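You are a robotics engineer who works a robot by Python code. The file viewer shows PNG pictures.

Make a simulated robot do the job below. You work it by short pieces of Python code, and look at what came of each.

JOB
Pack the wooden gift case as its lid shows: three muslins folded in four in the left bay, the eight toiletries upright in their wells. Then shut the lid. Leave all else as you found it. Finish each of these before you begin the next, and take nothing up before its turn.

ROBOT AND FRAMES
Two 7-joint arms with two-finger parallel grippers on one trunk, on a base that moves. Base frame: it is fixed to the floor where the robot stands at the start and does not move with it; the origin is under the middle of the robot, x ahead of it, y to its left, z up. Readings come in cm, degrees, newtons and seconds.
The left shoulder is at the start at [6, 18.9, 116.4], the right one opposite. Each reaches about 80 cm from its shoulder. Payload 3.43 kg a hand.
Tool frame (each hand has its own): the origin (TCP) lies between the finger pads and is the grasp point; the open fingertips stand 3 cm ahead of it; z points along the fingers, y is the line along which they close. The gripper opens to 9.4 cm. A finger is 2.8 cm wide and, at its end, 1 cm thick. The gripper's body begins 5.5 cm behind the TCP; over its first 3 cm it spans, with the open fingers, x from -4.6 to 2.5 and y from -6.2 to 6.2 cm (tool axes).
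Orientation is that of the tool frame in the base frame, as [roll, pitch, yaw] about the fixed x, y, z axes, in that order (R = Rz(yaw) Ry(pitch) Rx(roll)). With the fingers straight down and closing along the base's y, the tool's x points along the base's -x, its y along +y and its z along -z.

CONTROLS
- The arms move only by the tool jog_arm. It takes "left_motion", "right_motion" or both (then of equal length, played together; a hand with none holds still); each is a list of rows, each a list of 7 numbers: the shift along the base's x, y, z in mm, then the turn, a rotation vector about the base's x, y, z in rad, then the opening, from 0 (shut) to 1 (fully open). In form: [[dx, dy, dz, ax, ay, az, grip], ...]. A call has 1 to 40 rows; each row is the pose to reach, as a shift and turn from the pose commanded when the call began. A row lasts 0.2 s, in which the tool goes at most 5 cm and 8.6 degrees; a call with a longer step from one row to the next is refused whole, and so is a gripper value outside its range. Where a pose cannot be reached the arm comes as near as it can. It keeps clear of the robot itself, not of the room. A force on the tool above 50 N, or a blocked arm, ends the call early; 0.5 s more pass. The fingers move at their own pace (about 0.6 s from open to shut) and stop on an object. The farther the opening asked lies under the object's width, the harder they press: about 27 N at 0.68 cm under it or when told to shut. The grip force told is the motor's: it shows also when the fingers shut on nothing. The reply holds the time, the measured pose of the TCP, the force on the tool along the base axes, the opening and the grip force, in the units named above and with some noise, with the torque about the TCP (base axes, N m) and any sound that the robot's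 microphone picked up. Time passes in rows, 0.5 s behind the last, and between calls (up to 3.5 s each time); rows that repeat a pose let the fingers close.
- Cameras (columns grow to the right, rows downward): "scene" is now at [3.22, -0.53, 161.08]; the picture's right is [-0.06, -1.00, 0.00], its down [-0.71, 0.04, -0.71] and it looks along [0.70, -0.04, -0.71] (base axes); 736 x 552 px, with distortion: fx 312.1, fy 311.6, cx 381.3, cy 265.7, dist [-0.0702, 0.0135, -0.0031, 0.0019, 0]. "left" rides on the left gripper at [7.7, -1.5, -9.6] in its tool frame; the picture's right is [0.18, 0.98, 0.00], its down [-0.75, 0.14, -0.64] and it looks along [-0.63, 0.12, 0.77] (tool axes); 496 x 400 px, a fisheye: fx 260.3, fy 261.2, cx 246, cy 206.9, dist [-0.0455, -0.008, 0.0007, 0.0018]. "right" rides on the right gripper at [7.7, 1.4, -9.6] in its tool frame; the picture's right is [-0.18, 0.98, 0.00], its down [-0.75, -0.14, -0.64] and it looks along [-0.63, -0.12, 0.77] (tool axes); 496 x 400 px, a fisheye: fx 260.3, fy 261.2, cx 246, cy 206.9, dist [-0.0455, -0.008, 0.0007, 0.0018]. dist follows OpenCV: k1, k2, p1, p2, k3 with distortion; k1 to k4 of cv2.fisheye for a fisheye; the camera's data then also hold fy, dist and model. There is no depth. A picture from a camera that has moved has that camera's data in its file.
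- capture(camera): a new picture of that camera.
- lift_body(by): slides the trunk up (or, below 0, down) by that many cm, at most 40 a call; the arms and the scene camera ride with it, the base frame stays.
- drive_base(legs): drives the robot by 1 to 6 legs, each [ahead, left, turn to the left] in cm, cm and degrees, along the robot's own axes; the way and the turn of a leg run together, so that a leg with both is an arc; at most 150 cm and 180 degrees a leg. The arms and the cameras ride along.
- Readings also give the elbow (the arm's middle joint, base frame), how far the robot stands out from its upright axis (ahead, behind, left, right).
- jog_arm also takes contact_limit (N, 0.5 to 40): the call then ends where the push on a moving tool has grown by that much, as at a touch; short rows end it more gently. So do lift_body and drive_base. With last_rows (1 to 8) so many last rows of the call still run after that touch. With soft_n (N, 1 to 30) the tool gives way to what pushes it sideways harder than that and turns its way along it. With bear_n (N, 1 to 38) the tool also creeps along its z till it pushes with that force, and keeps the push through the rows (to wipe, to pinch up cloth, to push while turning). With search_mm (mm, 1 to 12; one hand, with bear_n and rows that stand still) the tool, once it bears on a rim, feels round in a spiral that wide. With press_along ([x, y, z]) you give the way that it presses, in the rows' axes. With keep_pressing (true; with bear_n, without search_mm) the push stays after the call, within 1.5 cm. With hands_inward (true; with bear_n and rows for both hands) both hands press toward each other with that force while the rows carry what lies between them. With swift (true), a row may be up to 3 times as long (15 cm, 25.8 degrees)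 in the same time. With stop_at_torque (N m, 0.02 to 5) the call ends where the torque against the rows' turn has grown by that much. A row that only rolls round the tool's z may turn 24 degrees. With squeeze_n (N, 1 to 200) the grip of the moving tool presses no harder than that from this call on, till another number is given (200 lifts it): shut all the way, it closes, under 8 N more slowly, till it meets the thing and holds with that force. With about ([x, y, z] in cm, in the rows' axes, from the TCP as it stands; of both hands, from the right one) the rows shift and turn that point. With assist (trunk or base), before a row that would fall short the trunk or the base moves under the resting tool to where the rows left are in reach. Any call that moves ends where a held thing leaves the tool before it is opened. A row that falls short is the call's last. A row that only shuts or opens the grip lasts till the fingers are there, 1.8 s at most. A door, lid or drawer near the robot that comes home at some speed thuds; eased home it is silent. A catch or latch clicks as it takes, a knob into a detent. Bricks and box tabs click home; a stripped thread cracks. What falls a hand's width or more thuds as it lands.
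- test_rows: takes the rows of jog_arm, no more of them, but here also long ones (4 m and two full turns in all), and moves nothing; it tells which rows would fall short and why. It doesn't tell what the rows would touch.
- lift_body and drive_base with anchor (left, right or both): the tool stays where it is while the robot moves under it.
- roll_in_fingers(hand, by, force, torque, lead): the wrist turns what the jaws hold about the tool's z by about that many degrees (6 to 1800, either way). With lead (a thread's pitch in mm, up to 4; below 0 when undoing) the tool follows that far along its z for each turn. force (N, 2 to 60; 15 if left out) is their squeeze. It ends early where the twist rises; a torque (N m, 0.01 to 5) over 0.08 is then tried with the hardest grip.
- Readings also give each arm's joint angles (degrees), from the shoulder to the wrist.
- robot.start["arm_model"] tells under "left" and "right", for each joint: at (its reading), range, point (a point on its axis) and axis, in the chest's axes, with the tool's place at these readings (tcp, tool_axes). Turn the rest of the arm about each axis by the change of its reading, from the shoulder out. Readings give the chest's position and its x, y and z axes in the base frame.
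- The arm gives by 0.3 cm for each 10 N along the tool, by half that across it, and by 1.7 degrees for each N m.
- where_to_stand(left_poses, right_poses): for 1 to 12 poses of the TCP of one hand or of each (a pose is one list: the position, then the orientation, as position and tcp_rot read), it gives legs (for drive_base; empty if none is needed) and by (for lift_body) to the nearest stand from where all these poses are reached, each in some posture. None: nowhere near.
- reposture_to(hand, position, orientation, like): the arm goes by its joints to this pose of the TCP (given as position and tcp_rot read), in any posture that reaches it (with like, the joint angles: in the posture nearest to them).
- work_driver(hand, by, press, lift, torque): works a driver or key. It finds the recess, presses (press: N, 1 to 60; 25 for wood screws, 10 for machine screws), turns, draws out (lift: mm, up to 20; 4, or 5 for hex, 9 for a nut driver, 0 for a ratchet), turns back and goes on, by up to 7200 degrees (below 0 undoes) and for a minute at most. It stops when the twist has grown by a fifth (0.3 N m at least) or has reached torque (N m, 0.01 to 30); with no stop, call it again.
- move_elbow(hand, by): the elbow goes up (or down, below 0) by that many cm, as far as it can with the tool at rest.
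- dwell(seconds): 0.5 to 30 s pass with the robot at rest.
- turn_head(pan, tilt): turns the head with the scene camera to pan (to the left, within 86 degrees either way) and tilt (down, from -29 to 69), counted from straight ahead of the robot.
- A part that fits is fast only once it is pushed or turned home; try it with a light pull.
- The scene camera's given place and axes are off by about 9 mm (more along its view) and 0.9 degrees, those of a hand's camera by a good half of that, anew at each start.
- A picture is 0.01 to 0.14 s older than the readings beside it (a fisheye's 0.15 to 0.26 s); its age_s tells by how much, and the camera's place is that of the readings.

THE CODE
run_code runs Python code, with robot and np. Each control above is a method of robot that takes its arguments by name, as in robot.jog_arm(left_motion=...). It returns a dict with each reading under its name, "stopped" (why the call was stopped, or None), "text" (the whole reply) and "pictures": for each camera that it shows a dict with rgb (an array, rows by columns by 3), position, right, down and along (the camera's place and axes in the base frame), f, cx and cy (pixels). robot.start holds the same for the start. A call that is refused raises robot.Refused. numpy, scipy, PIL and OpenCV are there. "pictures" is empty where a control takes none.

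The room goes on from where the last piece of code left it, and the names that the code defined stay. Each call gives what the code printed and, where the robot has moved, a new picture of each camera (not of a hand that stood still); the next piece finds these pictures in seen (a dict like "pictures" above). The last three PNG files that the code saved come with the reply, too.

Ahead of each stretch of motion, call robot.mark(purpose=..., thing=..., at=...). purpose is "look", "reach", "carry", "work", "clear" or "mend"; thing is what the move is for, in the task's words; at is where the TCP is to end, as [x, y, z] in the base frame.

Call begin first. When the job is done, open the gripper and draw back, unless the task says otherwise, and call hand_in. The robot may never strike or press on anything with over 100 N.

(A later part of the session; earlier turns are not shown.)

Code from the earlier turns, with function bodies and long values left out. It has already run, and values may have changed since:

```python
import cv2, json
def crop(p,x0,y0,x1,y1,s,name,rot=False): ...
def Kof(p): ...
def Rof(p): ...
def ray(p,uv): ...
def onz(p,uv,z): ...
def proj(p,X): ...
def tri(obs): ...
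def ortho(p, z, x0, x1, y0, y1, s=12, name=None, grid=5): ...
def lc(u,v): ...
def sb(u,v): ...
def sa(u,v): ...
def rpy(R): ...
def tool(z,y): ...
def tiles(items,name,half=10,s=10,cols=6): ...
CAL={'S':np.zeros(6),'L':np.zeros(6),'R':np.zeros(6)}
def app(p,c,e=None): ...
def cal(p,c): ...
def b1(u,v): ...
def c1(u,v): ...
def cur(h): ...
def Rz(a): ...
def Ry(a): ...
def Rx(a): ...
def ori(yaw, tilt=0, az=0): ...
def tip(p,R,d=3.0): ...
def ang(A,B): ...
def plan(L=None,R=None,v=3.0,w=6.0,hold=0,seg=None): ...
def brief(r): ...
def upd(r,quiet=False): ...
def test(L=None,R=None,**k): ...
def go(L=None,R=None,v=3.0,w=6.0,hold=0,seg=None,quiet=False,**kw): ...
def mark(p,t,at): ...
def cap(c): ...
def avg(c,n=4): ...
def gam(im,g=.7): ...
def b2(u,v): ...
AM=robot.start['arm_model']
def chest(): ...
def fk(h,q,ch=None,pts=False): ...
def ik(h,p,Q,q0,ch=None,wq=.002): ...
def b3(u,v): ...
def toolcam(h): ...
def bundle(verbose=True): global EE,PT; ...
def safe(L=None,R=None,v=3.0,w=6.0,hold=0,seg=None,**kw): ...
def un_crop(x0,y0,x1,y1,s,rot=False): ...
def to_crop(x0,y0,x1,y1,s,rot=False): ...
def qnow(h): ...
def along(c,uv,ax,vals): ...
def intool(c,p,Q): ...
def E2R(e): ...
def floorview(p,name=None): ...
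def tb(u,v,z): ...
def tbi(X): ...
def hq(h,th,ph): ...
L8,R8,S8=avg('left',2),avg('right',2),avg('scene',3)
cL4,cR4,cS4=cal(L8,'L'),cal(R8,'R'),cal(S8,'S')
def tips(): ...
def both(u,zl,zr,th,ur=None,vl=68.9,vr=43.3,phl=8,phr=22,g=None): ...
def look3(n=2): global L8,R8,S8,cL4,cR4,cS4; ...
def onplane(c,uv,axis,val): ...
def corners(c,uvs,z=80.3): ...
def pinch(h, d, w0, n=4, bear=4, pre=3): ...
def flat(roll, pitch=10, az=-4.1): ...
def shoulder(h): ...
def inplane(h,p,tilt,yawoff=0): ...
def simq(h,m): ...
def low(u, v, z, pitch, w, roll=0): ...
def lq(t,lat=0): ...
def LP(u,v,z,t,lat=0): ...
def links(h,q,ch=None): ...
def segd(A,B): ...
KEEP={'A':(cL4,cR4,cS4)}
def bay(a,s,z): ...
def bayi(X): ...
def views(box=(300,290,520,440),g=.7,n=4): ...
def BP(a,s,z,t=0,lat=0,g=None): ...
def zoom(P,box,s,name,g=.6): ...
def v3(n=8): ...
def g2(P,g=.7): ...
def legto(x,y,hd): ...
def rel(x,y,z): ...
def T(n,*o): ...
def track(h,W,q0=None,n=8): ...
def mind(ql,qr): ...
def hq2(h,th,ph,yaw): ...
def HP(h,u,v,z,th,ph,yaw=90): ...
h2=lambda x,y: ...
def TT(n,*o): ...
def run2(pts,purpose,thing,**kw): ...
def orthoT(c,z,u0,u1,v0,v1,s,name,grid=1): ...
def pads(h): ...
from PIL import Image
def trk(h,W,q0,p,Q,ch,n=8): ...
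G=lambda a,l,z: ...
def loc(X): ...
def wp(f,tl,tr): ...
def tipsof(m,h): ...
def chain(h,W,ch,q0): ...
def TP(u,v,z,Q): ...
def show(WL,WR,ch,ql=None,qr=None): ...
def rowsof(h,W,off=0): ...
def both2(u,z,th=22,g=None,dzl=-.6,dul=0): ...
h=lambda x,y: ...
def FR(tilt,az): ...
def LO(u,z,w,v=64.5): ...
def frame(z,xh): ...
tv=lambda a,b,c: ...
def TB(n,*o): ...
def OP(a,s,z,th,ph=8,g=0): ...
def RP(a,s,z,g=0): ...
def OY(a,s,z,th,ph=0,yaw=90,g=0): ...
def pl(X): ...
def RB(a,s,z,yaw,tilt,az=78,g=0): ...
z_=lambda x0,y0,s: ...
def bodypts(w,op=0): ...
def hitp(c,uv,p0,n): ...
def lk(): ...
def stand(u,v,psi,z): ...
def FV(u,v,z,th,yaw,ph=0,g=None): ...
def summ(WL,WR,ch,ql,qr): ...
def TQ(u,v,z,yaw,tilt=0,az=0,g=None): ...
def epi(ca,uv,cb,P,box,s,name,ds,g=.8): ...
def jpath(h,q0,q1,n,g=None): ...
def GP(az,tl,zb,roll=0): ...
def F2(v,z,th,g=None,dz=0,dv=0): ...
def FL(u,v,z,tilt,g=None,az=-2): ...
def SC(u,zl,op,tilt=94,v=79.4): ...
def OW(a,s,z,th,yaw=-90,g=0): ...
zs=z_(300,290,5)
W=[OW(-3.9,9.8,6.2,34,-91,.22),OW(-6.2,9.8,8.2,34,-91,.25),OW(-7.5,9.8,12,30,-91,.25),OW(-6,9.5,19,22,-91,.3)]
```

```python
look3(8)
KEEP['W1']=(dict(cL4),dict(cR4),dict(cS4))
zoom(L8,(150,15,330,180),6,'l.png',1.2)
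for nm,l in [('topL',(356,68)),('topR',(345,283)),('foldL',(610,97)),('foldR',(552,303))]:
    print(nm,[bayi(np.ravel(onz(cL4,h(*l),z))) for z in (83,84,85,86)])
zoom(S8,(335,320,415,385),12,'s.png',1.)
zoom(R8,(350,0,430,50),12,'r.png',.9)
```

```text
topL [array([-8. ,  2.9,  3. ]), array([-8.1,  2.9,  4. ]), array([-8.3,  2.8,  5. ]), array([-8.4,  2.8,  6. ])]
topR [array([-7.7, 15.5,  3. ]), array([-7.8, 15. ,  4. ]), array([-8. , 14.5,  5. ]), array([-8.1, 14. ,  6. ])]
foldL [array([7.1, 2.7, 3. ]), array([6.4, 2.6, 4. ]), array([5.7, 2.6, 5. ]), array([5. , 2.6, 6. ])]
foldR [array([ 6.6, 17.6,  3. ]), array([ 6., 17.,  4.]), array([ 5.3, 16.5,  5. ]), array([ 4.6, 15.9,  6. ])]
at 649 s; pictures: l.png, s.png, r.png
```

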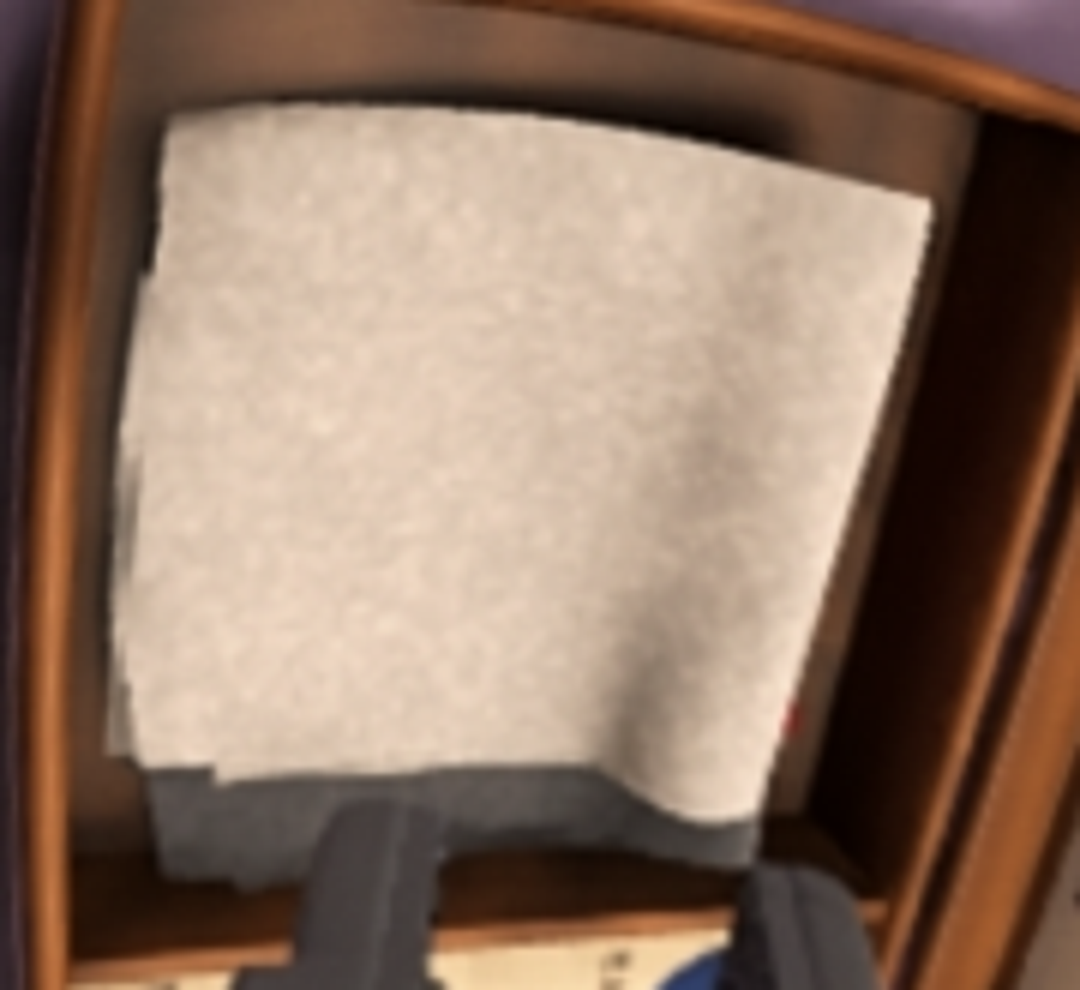

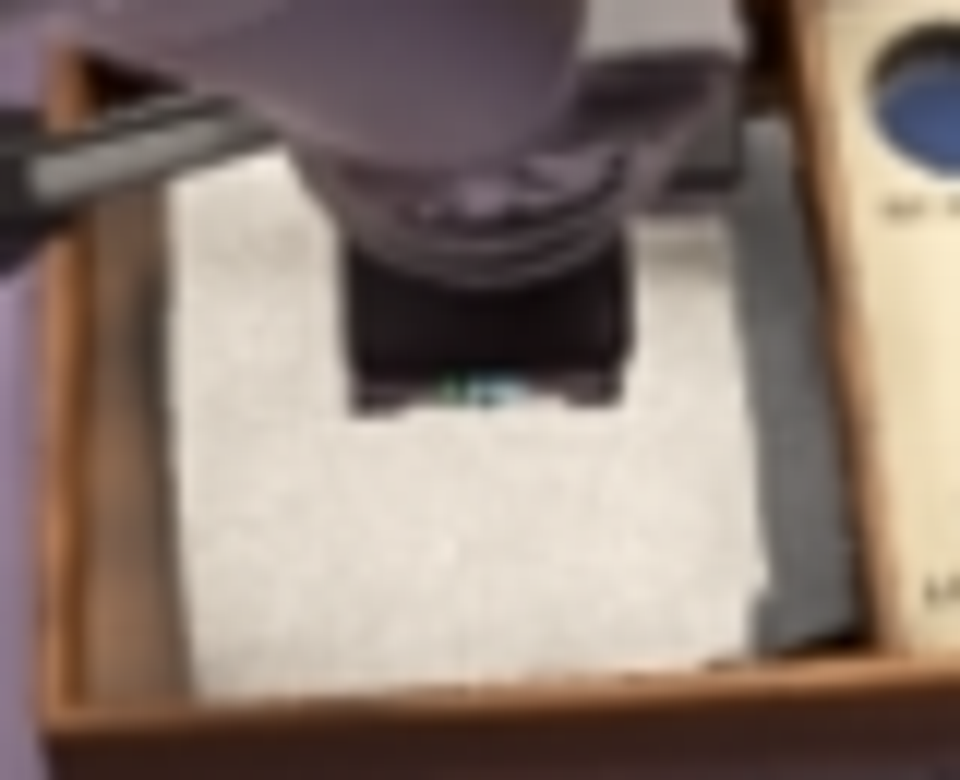

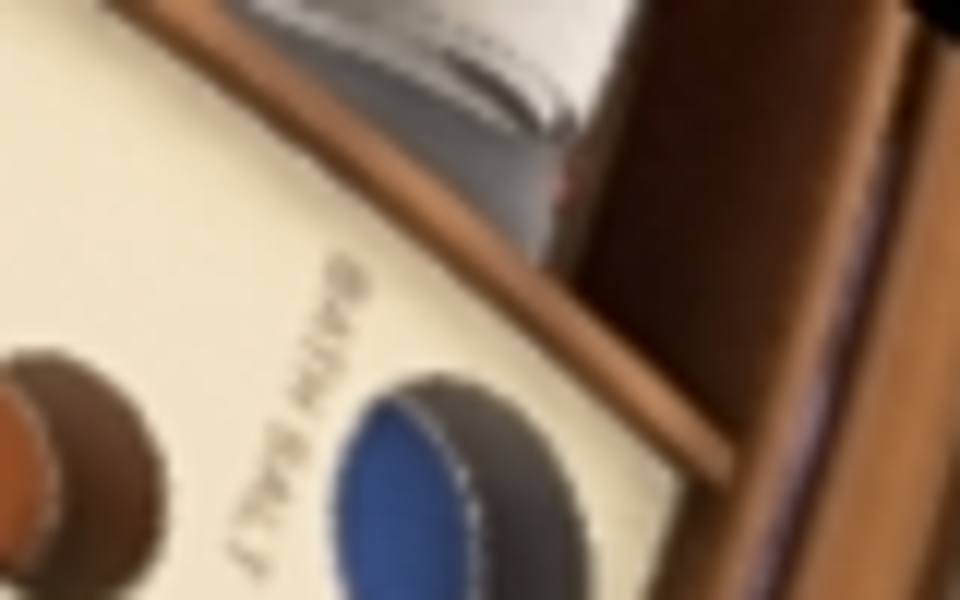

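```python
for k in KEEP:
    v=KEEP[k]
    try:
        print(k,[ (np.round(c['position'],1).tolist(),np.round(c['along'],2).tolist()) for c in v])
    except Exception as e: print(k,type(v),list(v.keys()) if isinstance(v,dict) else e)
print(CAL)
ortho(cR4,84.3,49,73,-19,5,40,'r.png',grid=2)
ortho(cS4,84.3,49,73,-19,5,40,'s.png',grid=2)
```

```text
A [([53.7, 31.5, 126.5], [0.63, 0.08, -0.77]), ([38.5, 6.3, 131.0], [0.6, -0.32, -0.73]), ([14.3, 29.0, 177.9], [0.7, -0.05, -0.71])]
B [([53.9, 18.8, 117.2], [0.63, 0.08, -0.77]), ([38.9, -6.4, 121.7], [0.6, -0.32, -0.73]), ([14.6, 16.3, 168.6], [0.7, -0.06, -0.71])]
C [([52.9, 5.8, 109.5], [0.64, 0.07, -0.77]), ([38.9, -6.5, 121.6], [0.6, -0.32, -0.73]), ([14.6, 16.2, 168.6], [0.7, -0.05, -0.71])]
D [([51.3, 0.7, 102.4], [0.63, 0.07, -0.77]), ([38.9, -6.5, 121.6], [0.6, -0.32, -0.73]), ([14.6, 16.2, 168.6], [0.7, -0.05, -0.71])]
W [([28.8, 57.1, 107.4], [0.73, 0.06, -0.68]), ([31.9, 29.6, 101.6], [0.69, -0.17, -0.7]), ([-4.1, 40.8, 151.0], [0.69, -0.11, -0.71])]
W1 [([49.9, 20.3, 110.1], [0.34, -0.66, -0.67]), ([39.5, -12.5, 113.5], [0.35, -0.5, -0.79]), ([14.8, 16.5, 165.2], [0.7, -0.1, -0.71])]
{'S': array([ 0.64910423,  0.32119322,  0.18583413, -0.28236414,  0.59338864,
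        0.24592877]), 'L': array([ 0.08926098, -0.15257783,  0.08114419,  0.16938733,  0.12386114,
        0.11134638]), 'R': array([ 0.03048566, -0.35063161, -0.0851526 ,  0.21828775, -0.0272584 ,
       -0.03439786])}
at 649 s; pictures: r.png, s.png
```

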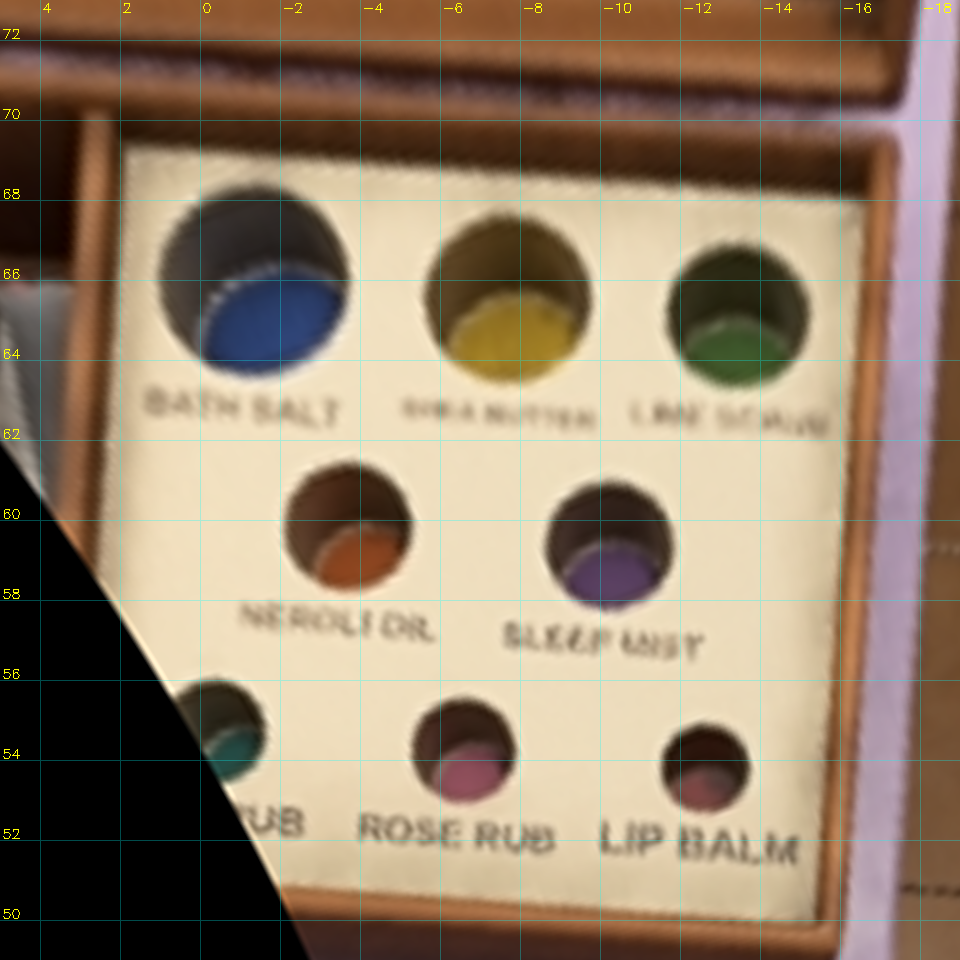

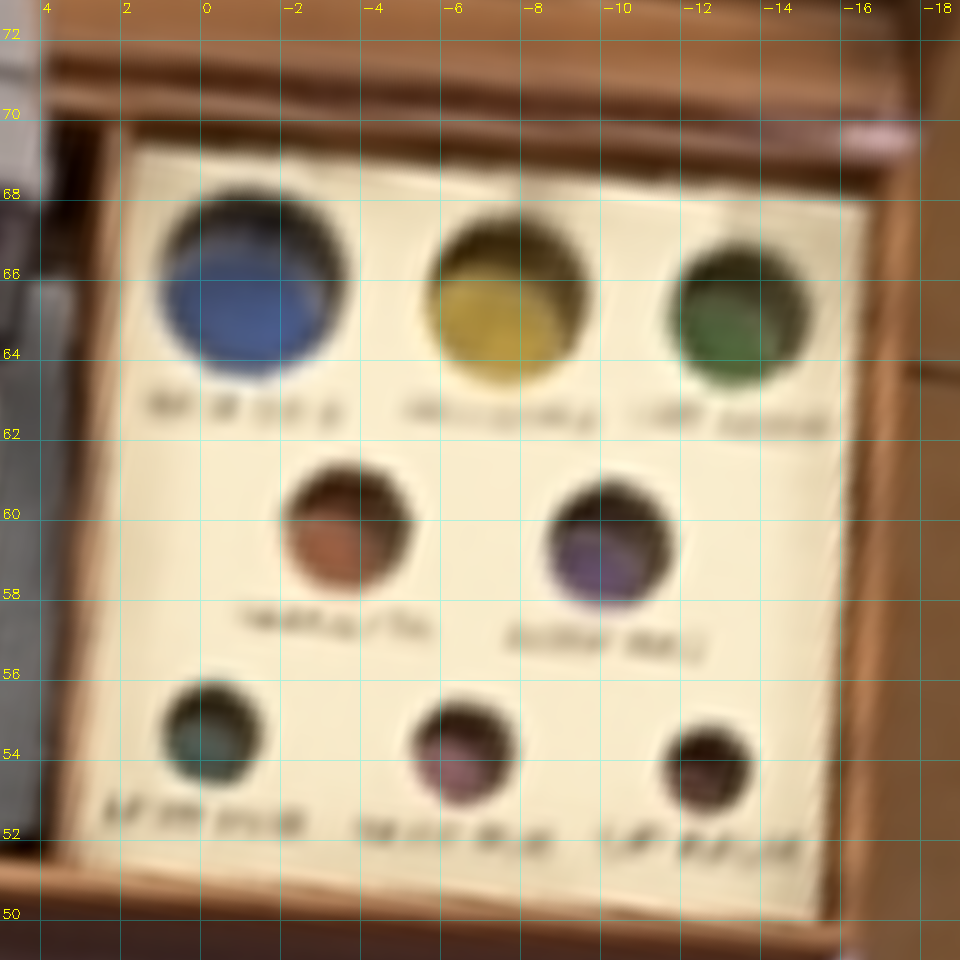

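```python
WELL=dict(blue=(65.98,-1.38,4.75),yellow=(65.55,-7.70,4.2),lime=(65.12,-13.45,3.6),neroli=(59.85,-3.70,3.22),purple=(59.38,-10.22,3.22),mint=(54.7,-.33,2.6),rose=(54.25,-6.6,2.6),lip=(53.8,-12.65,2.22))
def cylv(c,cy,half=26,s=10,g=.9,lab='',ctr=None):
    # zoomed picture with cylinders drawn: cy=[(x,y,r,z0,z1)]
    x,y,r,z0,z1=cy[0];u=proj(c,[x,y,(z0+z1)/2]) if ctr is None else ctr
    x0,y0=int(u[0]-half),int(u[1]-half)
    M=np.float32([[s,0,-(x0-.5)*s-.5],[0,s,-(y0-.5)*s-.5]])
    im=cv2.warpAffine(np.uint8(255*(c['rgb']/255.)**g),M,(2*half*s,2*half*s),flags=cv2.INTER_CUBIC)
    a=np.linspace(0,2*np.pi,37)[:-1]
    for x,y,r,z0,z1 in cy:
        for z,col in ((z0,(0,255,255)),(z1,(255,0,0))):
            for q in proj(c,np.c_[x+r*np.cos(a),y+r*np.sin(a),np.full(len(a),z)]):
                w=M@[q[0],q[1],1];cv2.circle(im,(int(round(w[0])),int(round(w[1]))),1,col,-1)
    cv2.putText(im,lab+' %d,%d'%(x0,y0),(3,14),0,.5,(0,0,0),1)
    return im
def sheet(ims,name,n=2):
    H=max(i.shape[0] for i in ims);Wd=max(i.shape[1] for i in ims)
    ims=[np.pad(i,((0,H-i.shape[0]),(0,Wd-i.shape[1]),(0,0))) for i in ims]
    while len(ims)%n: ims.append(np.zeros_like(ims[0]))
    Image.fromarray(np.vstack([np.hstack(ims[i:i+n]) for i in range(0,len(ims),n)])).save(name)
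B=dict(neroli=[43.94,21.92,1.4,80,86.],lime=[43.71,7.0,1.55,80,86.2],lip=[39.22,-7.79,.9,80,86.],rose=[51.05,43.68,1.1,80,86.],mint=[61.82,44.2,1.1,80,86.])
sheet([cylv(cR4,[B['lip']],25,10,lab='R lip'),cylv(cS4,[B['lip']],14,18,lab='S lip'),cylv(cL4,[B['lip']],25,10,lab='L lip'),cylv(KEEP['D'][0],[B['lip']],25,10)],'a.png')
sheet([cylv(cL4,[B['lime']],31,8,lab='L lime'),cylv(cS4,[B['lime']],14,18,lab='S lime'),cylv(cL4,[B['neroli']],31,8,lab='L ner'),cylv(cS4,[B['neroli']],14,18)],'b.png')
```

```text
at 649 s; pictures: a.png, b.png
```

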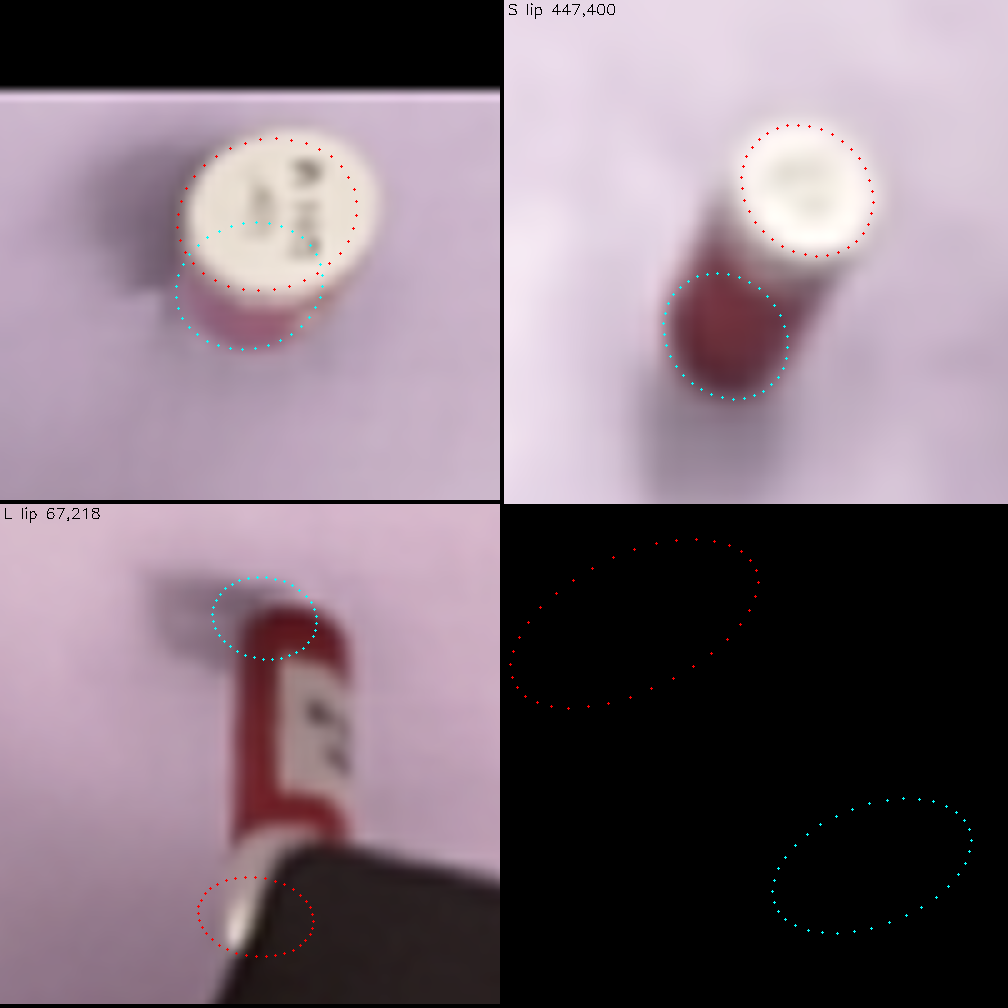

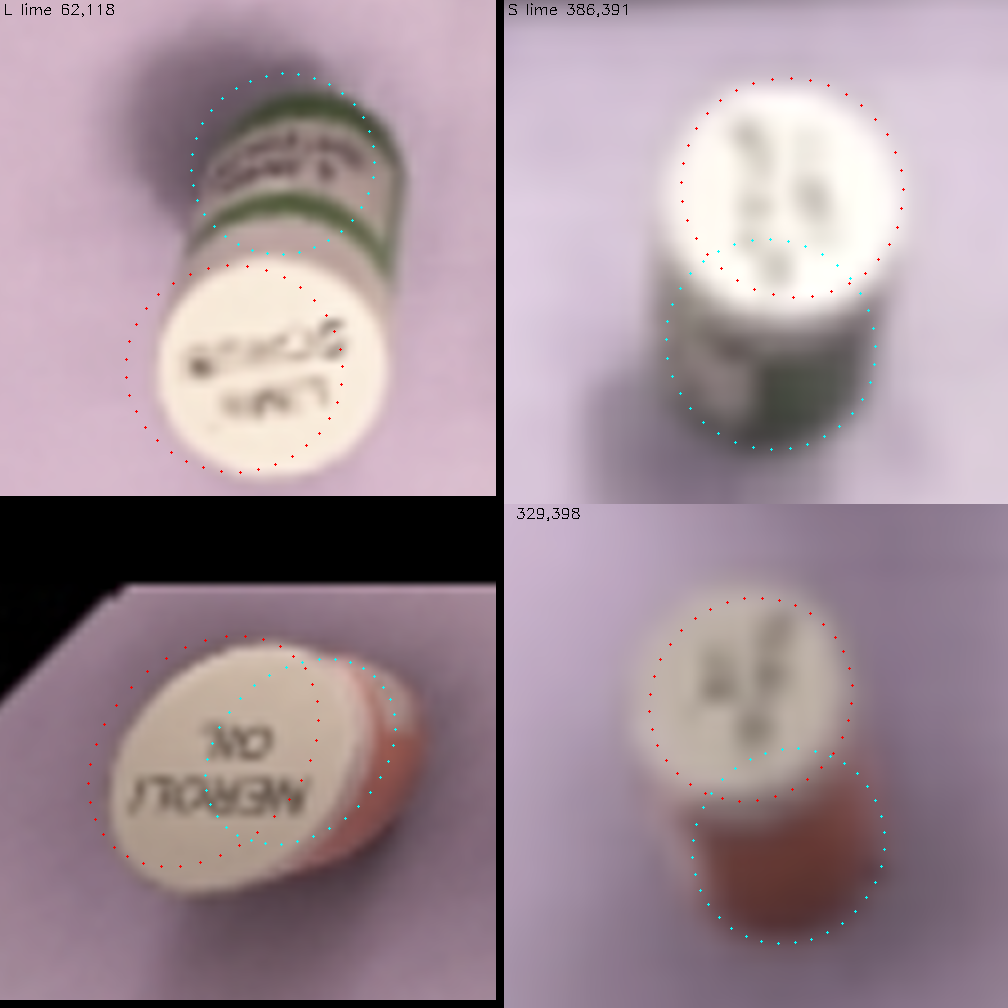

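```python
def GQ(x,y,z,yaw,tilt,g=None):
    # z: height of the grip point, which lies 1.3 cm behind the fingertips (TCP+1.8)
    Q=ori(yaw,tilt,yaw);return (np.array([x,y,z],float)-1.8*Q[:,2],Q,g)
print({h_:AM[h_]['range'] for h_ in ('left','right')})
ch=chest();print(ch[0])
def marg(h_,q):
    lo,hi=np.array(AM[h_]['range']).T;return int(min((q-lo).min(),(hi-q).min()))
for nm,hd in (('lip','right'),('lime','right')):
  for tilt in (0,10,20,30):
    for y0,y1 in ((0,0),(-30,-30),(-60,-50),(20,-10)):
        b=B[nm];w=WELL[nm]
        W=[GQ(b[0],b[1],92,y0,tilt),GQ(b[0],b[1],84.8,y0,tilt),GQ(w[0],w[1],92,y1,tilt),GQ(w[0],w[1],87,y1,tilt)]
        o=chain(hd,[a[:2] for a in W],ch,qnow(hd))
        print(nm,tilt,y0,y1,[e for q,e in o],o[1][0].astype(int),o[3][0].astype(int))
```

```text
{'left': [[-129.0, 129.0], [-18.0, 155.0], [-26.0, 95.0], [2.0, 147.0], [-164.0, 164.0], [-115.0, 55.0], [-172.0, 172.0]], 'right': [[-129.0, 129.0], [-18.0, 155.0], [-26.0, 95.0], [2.0, 147.0], [-164.0, 164.0], [-115.0, 55.0], [-172.0, 172.0]]}
[ 11.92  17.95 120.85]
lip 0 0 0 [0, 0, 0, 0] [ 12   5  83  86  -1   6 -15] [ 13  27  63  61   0  28 -17]
lip 0 -30 -30 [0, 0, 0, 0] [12  8 79 88 -1  4 15] [13 28 60 64  0 27 13]
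lip 0 -60 -50 [0, 0, 0, 0] [12 11 75 91 -2  2 46] [13 30 57 67  0 26 33]
lip 0 20 -10 [0, 0, 0, 0] [ 12   5  83  86  -1   6 -35] [13 27 63 61  0 28 -7]
lip 10 0 0 [0.01, 0.02, 0.03, 0] [  15   -6   95   86  146    6 -165] [ 15  42  28  99  64   3 -82]
lip 10 -30 -30 [0, 0, 0.04, 0] [  9   6  81  95  14 -13   3] [  12   42   29   99  119   -3 -104]
lip 10 -60 -50 [0, 0, 0, 0] [  5  -5  95  83 -88   8 139] [ 10  44  26  99 -60   7  96]
lip 10 20 -10 [0, 0.01, 0.04, 0] [  18   -5   95   84  103    7 -145] [ 14  41  30  98  42   2 -50]
lip 20 0 0 [0.2, 1.65, 0.18, 0] [  22   -6   95   91  147   19 -172] [  17   24   59   84  134   10 -154]
lip 20 -30 -30 [0.01, 0, 0, 0] [  6   0  91  95  16 -26   5] [ 10  26  56  87  33 -10 -18]
lip 20 -60 -50 [0.01, 0.41, 0, 0] [  -4   -3   95   86 -112   19  172] [   6   28   55   85 -102   13  141]
lip 20 20 -10 [0, 0.85, 0, 0] [  27   -4   95   88  121   19 -172] [  15   16   73   74  138    4 -146]
lip 30 0 0 [1.98, 3.84, 2.17, 0] [  29   -4   95   92  140   29 -172] [  20   12   82   73  141   19 -164]
lip 30 -30 -30 [0, 0, 0, 0] [  0  13  85 102  17 -48  11] [  8  23  64  87  22 -25  -4]
lip 30 -60 -50 [0, 0, 0, 0] [-14  21  73 101  51 -38  24] [  1  32  51  92  52 -27  -8]
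lip 30 20 -10 [0.37, 2.63, 1.3, 0] [  37   -2   95   87  111   29 -172] [  16    4   95   63  157   12 -166]
lime 0 0 0 [0, 0, 0, 0] [-21  17  71  82   0  10  17] [ 10  54  38  43   0  45 -14]
lime 0 -30 -30 [0, 0, 0, 0] [-21  19  68  85   0   8  47] [10 55 36 45  0 44 16]
lime 0 -60 -50 [0, 0, 0, 0] [-21  23  62  90  -1   6  78] [10 57 30 50  0 42 36]
lime 0 20 -10 [0, 0, 0, 0] [-21  13  76  78   0  12  -3] [10 53 42 39  0 46 -4]
lime 10 0 0 [0, 0, 0, 0] [-23  19  66  95  20 -10  -1] [ 11  53  27  68   6  23 -21]
lime 10 -30 -30 [0, 0, 1.4, 1.3] [-27  35  42 109  34 -14  19] [   8   71  -12   94  164  -18 -147]
lime 10 -60 -50 [0, 0, 0, 0] [-29   4  92  67 -32  19 115] [  7  45  50  44 -12  33  48]
lime 10 20 -10 [0, 0, 0, 0] [-20   1  92  76  23   1 -26] [10 43 51 46  1 29 -6]
lime 20 0 0 [0.01, 0, 0.02, 0] [-27   5  87  87  25 -19  -2] [  13   58   10   90 -114   -6   98]
lime 20 -30 -30 [0, 0, 0.01, 0] [-34  26  59 100  49 -23  12] [  7  60   7  92 111  -7 -94]
lime 20 -60 -50 [0.01, 0, 0, 0] [-36   5  95  63 -50  27 139] [  4  42  50  54 -37  22  75]
lime 20 20 -10 [0.15, 0.95, 1.05, 0.95] [ -17   -2   95   81  164   14 -171] [ 11  65  -3  98  81   2 -86]
lime 30 0 0 [5.53, 6.22, 3.77, 0] [ -11   -1   95   86  164   27 -160] [  14   40   47   71  129   11 -145]
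lime 30 -30 -30 [0, 0, 0, 0] [-42  21  72  92  61 -32   9] [  6  43  42  75  51 -13 -33]
lime 30 -60 -50 [0.01, 0, 0, 0] [-44  16  85  68 -62  34 159] [  1  39  56  56 -73  22 113]
lime 30 20 -10 [1.2, 2.33, 1.14, 0] [ -15    0   95   86  164   30 -172] [  11   34   61   60  151    5 -156]
at 649 s; pictures: none, as the robot has not moved
```

```python
for nm,hd in (('neroli','left'),('rose','left'),('mint','left')):
  for tilt in (0,):
    for y0,y1 in ((-30,-45),(-60,-45),(0,-30),(-60,-60)):
        b=B[nm];w=WELL[nm]
        W=[GQ(b[0],b[1],92,y0,tilt),GQ(b[0],b[1],84.8,y0,tilt),GQ(w[0],w[1],92,y1,tilt),GQ(w[0],w[1],87,y1,tilt)]
        o=chain(hd,[a[:2] for a in W],ch,qnow(hd))
        print(nm,tilt,y0,y1,[e for q,e in o],o[1][0].astype(int),o[3][0].astype(int))
zoom(S8,(325,235,490,390),6,'s.png',.9)
zoom(R8,(340,0,496,240),5,'r.png',.7)
zoom(L8,(300,20,496,300),4,'l.png',.7)
```

```text
neroli 0 -30 -45 [0, 0, 0.9, 0.8] [-26  28  53  96   1   3  -1] [-41  89 -12  48   0  55  -1]
neroli 0 -60 -45 [0, 0, 0.9, 0.8] [-26  32  46 100   3   1 -33] [-41  89 -12  48   0  55  -1]
neroli 0 0 -30 [0, 0, 0.9, 0.8] [-26  24  60  91   1   6  29] [-41  89 -12  48   0  55  14]
neroli 0 -60 -60 [0, 0, 0.9, 0.81] [-26  32  46 100   3   1 -33] [-41  89 -12  48   0  55 -16]
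rose 0 -30 -45 [0, 0, 0, 0] [ 17  41  35  99   1   6 -44] [-47  81  -1  48   0  53   6]
rose 0 -60 -45 [0, 0, 0, 0] [ 17  47  22 107   1   3 -74] [-47  82  -4  49   0  52   6]
rose 0 0 -30 [0, 0, 0.01, 0] [ 17  35  44  92   0   8 -13] [-47  81  -1  48   0  53  21]
rose 0 -60 -60 [0, 0, 0, 0] [ 17  47  22 107   1   3 -74] [-47  82  -4  49   0  52  -9]
mint 0 -30 -45 [0, 0, 0, 0] [ 14  53  26  76   0  25 -41] [-42  65  14  59   0  42   1]
mint 0 -60 -45 [0, 0, 0, 0] [ 14  55  22  79   0  24 -71] [-42  66  11  62   0  41   1]
mint 0 0 -30 [0, 0, 0, 0] [ 14  51  31  72   0  26 -11] [-42  63  19  55   0  42  16]
mint 0 -60 -60 [0, 0, 0, 0] [ 14  55  22  79   0  24 -71] [-42  66  11  62   0  41 -14]
at 649 s; pictures: s.png, r.png, l.png
```

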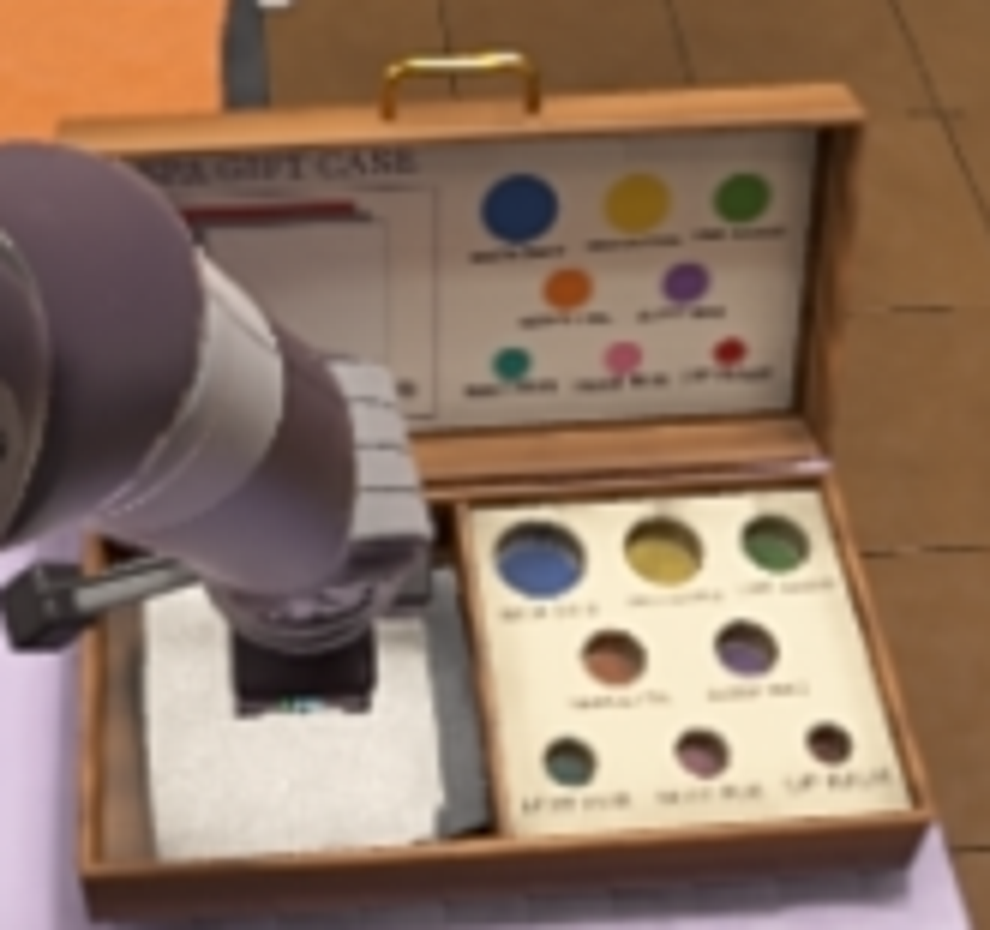

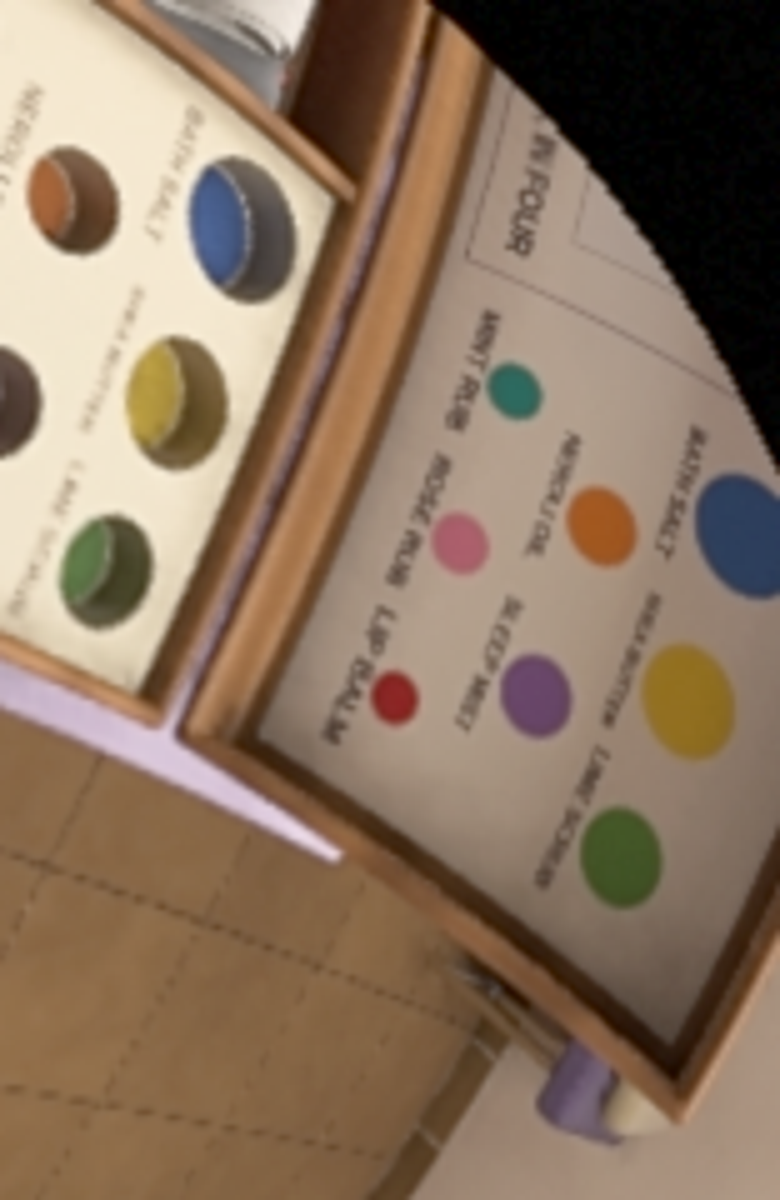

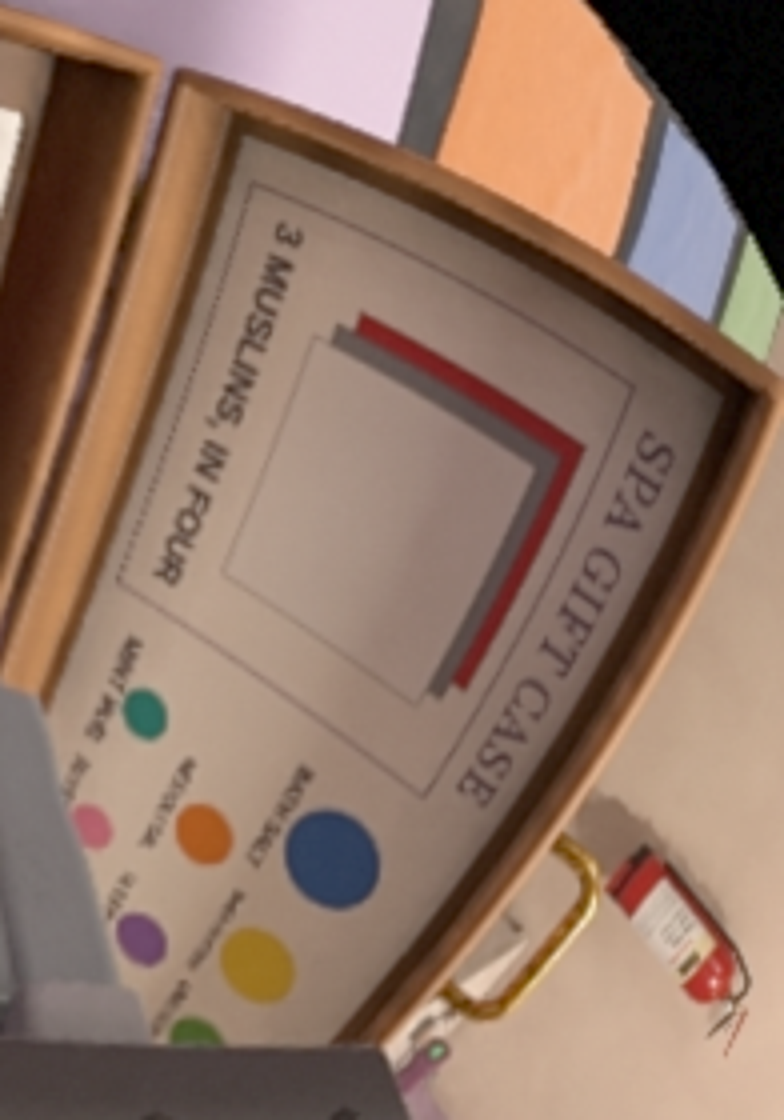

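```python
zs=z_(325,235,6);zr=z_(340,0,5);zl=z_(300,20,4)
for nm,o in dict(rimTopR=[(cS4,zs(866,120)),(cR4,zr(683,1122))],rimBotR=[(cS4,zs(832,462)),(cR4,zr(178,738))],wallBackR=[(cS4,zs(830,475)),(cR4,zr(160,727))],
   hL=[(cS4,zs(387,118)),(cL4,zl(560,842))],hR=[(cS4,zs(533,110)),(cL4,zl(445,992))],hLt=[(cS4,zs(396,70)),(cL4,zl(590,880))],hRt=[(cS4,zs(524,62)),(cL4,zl(492,1010))],
   blue=[(cS4,zs(520,207)),(cL4,zl(332,860))],mint=[(cS4,zs(511,363)),(cL4,zl(145,714)),(cR4,zr(514,391))],green=[(cS4,zs(743,197)),(cR4,zr(620,857))]).items():
    X,e=tri(o);print(nm,X,bayi(X),e)
print('table far edge',onz(cR4,zr(340,858),80),onz(cL4,zl(400,140),80))
```

```text
rimTopR [ 75.15 -17.57 104.28] [16.  37.7 24.3] [array([-0.,  0.]), array([0., 0.])]
rimBotR [ 68.03 -17.05  86.67] [ 8.9 37.7  6.7] [array([ 0. , -0.1]), array([-0. , -0.1])]
wallBackR [ 67.72 -16.99  86.05] [ 8.6 37.6  6. ] [array([ 0.1, -0.2]), array([-0.2, -0.5])]
hL [ 78.19   5.12 104.6 ] [17.4 14.8 24.6] [array([-0.3, -0.2]), array([-0.6,  0.4])]
hR [ 77.86  -1.83 104.58] [17.6 21.8 24.6] [array([-0.4, -0.3]), array([-0.9,  0.3])]
hLt [ 79.82   4.33 105.99] [19.1 15.5 26. ] [array([0.1, 0.1]), array([ 0.3, -0.2])]
hRt [ 79.36  -1.69 106.2 ] [19.1 21.6 26.2] [array([-0.,  0.]), array([0., 0.])]
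blue [77.52 -1.66 98.24] [17.3 21.7 18.2] [array([-0.1, -0.1]), array([-0.3,  0.1])]
mint [74.6  -1.32 89.65] [14.3 21.5  9.7] [array([ 0.3, -0.2]), array([-1.4, -1. ]), array([1.1, 0.3])]
green [ 76.98 -13.04  97.76] [17.5 33.  17.8] [array([-0.2,  0.1]), array([0.1, 0.5])]
table far edge [ 88.42055499 -20.51106905  80.        ] [92.43289426 21.53736265 80.        ]
at 649 s; pictures: none, as the robot has not moved
```

```python
WR=[GQ(40.5,-10,96,-25,0,.43),GQ(39.35,-7.8,90.0,-10,0,.43)]
WL=[GQ(58,30,99,-75,3,.4),GQ(61.9,44.0,91.5,-55,0,.47)]
mark('reach','lip balm',WR[-1][0])
m=plan(L=WL,R=WR,v=3.5,w=6);print(len(m['left_motion']),robot.test_rows(**m)['text'])
show([a[:2] for a in WL],[a[:2] for a in WR],chest())
```

```text
13 every row is in reach
   [ -4  26  26  96   5  31 -72] 0 [ 16 -10  67 102   0  21   5] 0 37.5
   [ 14  43  24  82   0  30 -65] 0 [12 -3 75 97  0 10 -5] 0 37.8
at 649 s; pictures: scene
```

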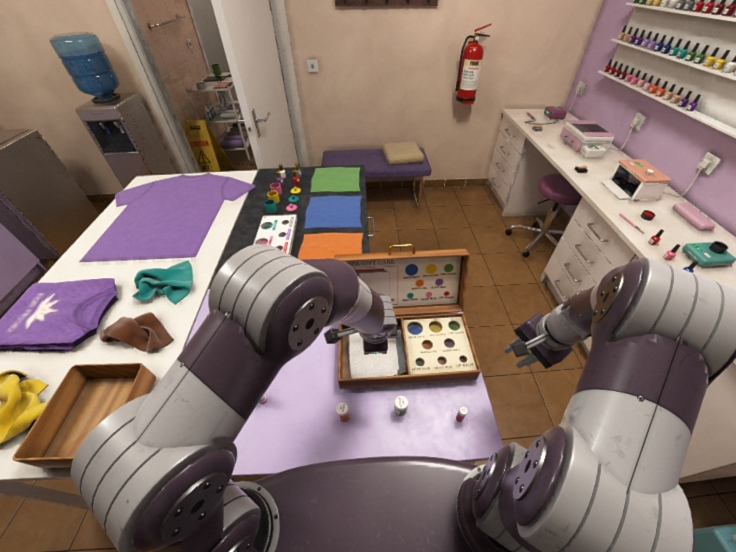

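```python
go(L=WL,R=WR,v=3.5,w=6,hold=1)
views(n=6)
```

```text
left [61.86, 43.89, 93.3] [179.8, -0.2, 124.9] F [0.1, 0.0, -0.1] w 4.38 0.0 q [13.6, 43.4, 23.8, 83.4, -0.4, 29.4, -64.4]
right [39.39, -7.77, 91.81] [-179.9, -0.1, 169.7] F [0.4, 0.3, -0.7] w 4.08 0.1 q [12.2, 1.5, 70.5, 100.1, -0.9, 7.9, -4.9]
t 653.0 base [11.99, 17.91, -4.0] stopped None ["left joints allow a turn about the tool's z of: [100.0, -230.0]", "right joints allow a turn about the tool's z of: [340.0, -330.0]", 'stops so far: 2, the hardest at 50 N']
at 653 s; pictures: scene, right, left, l.png, r.png, s.png
```

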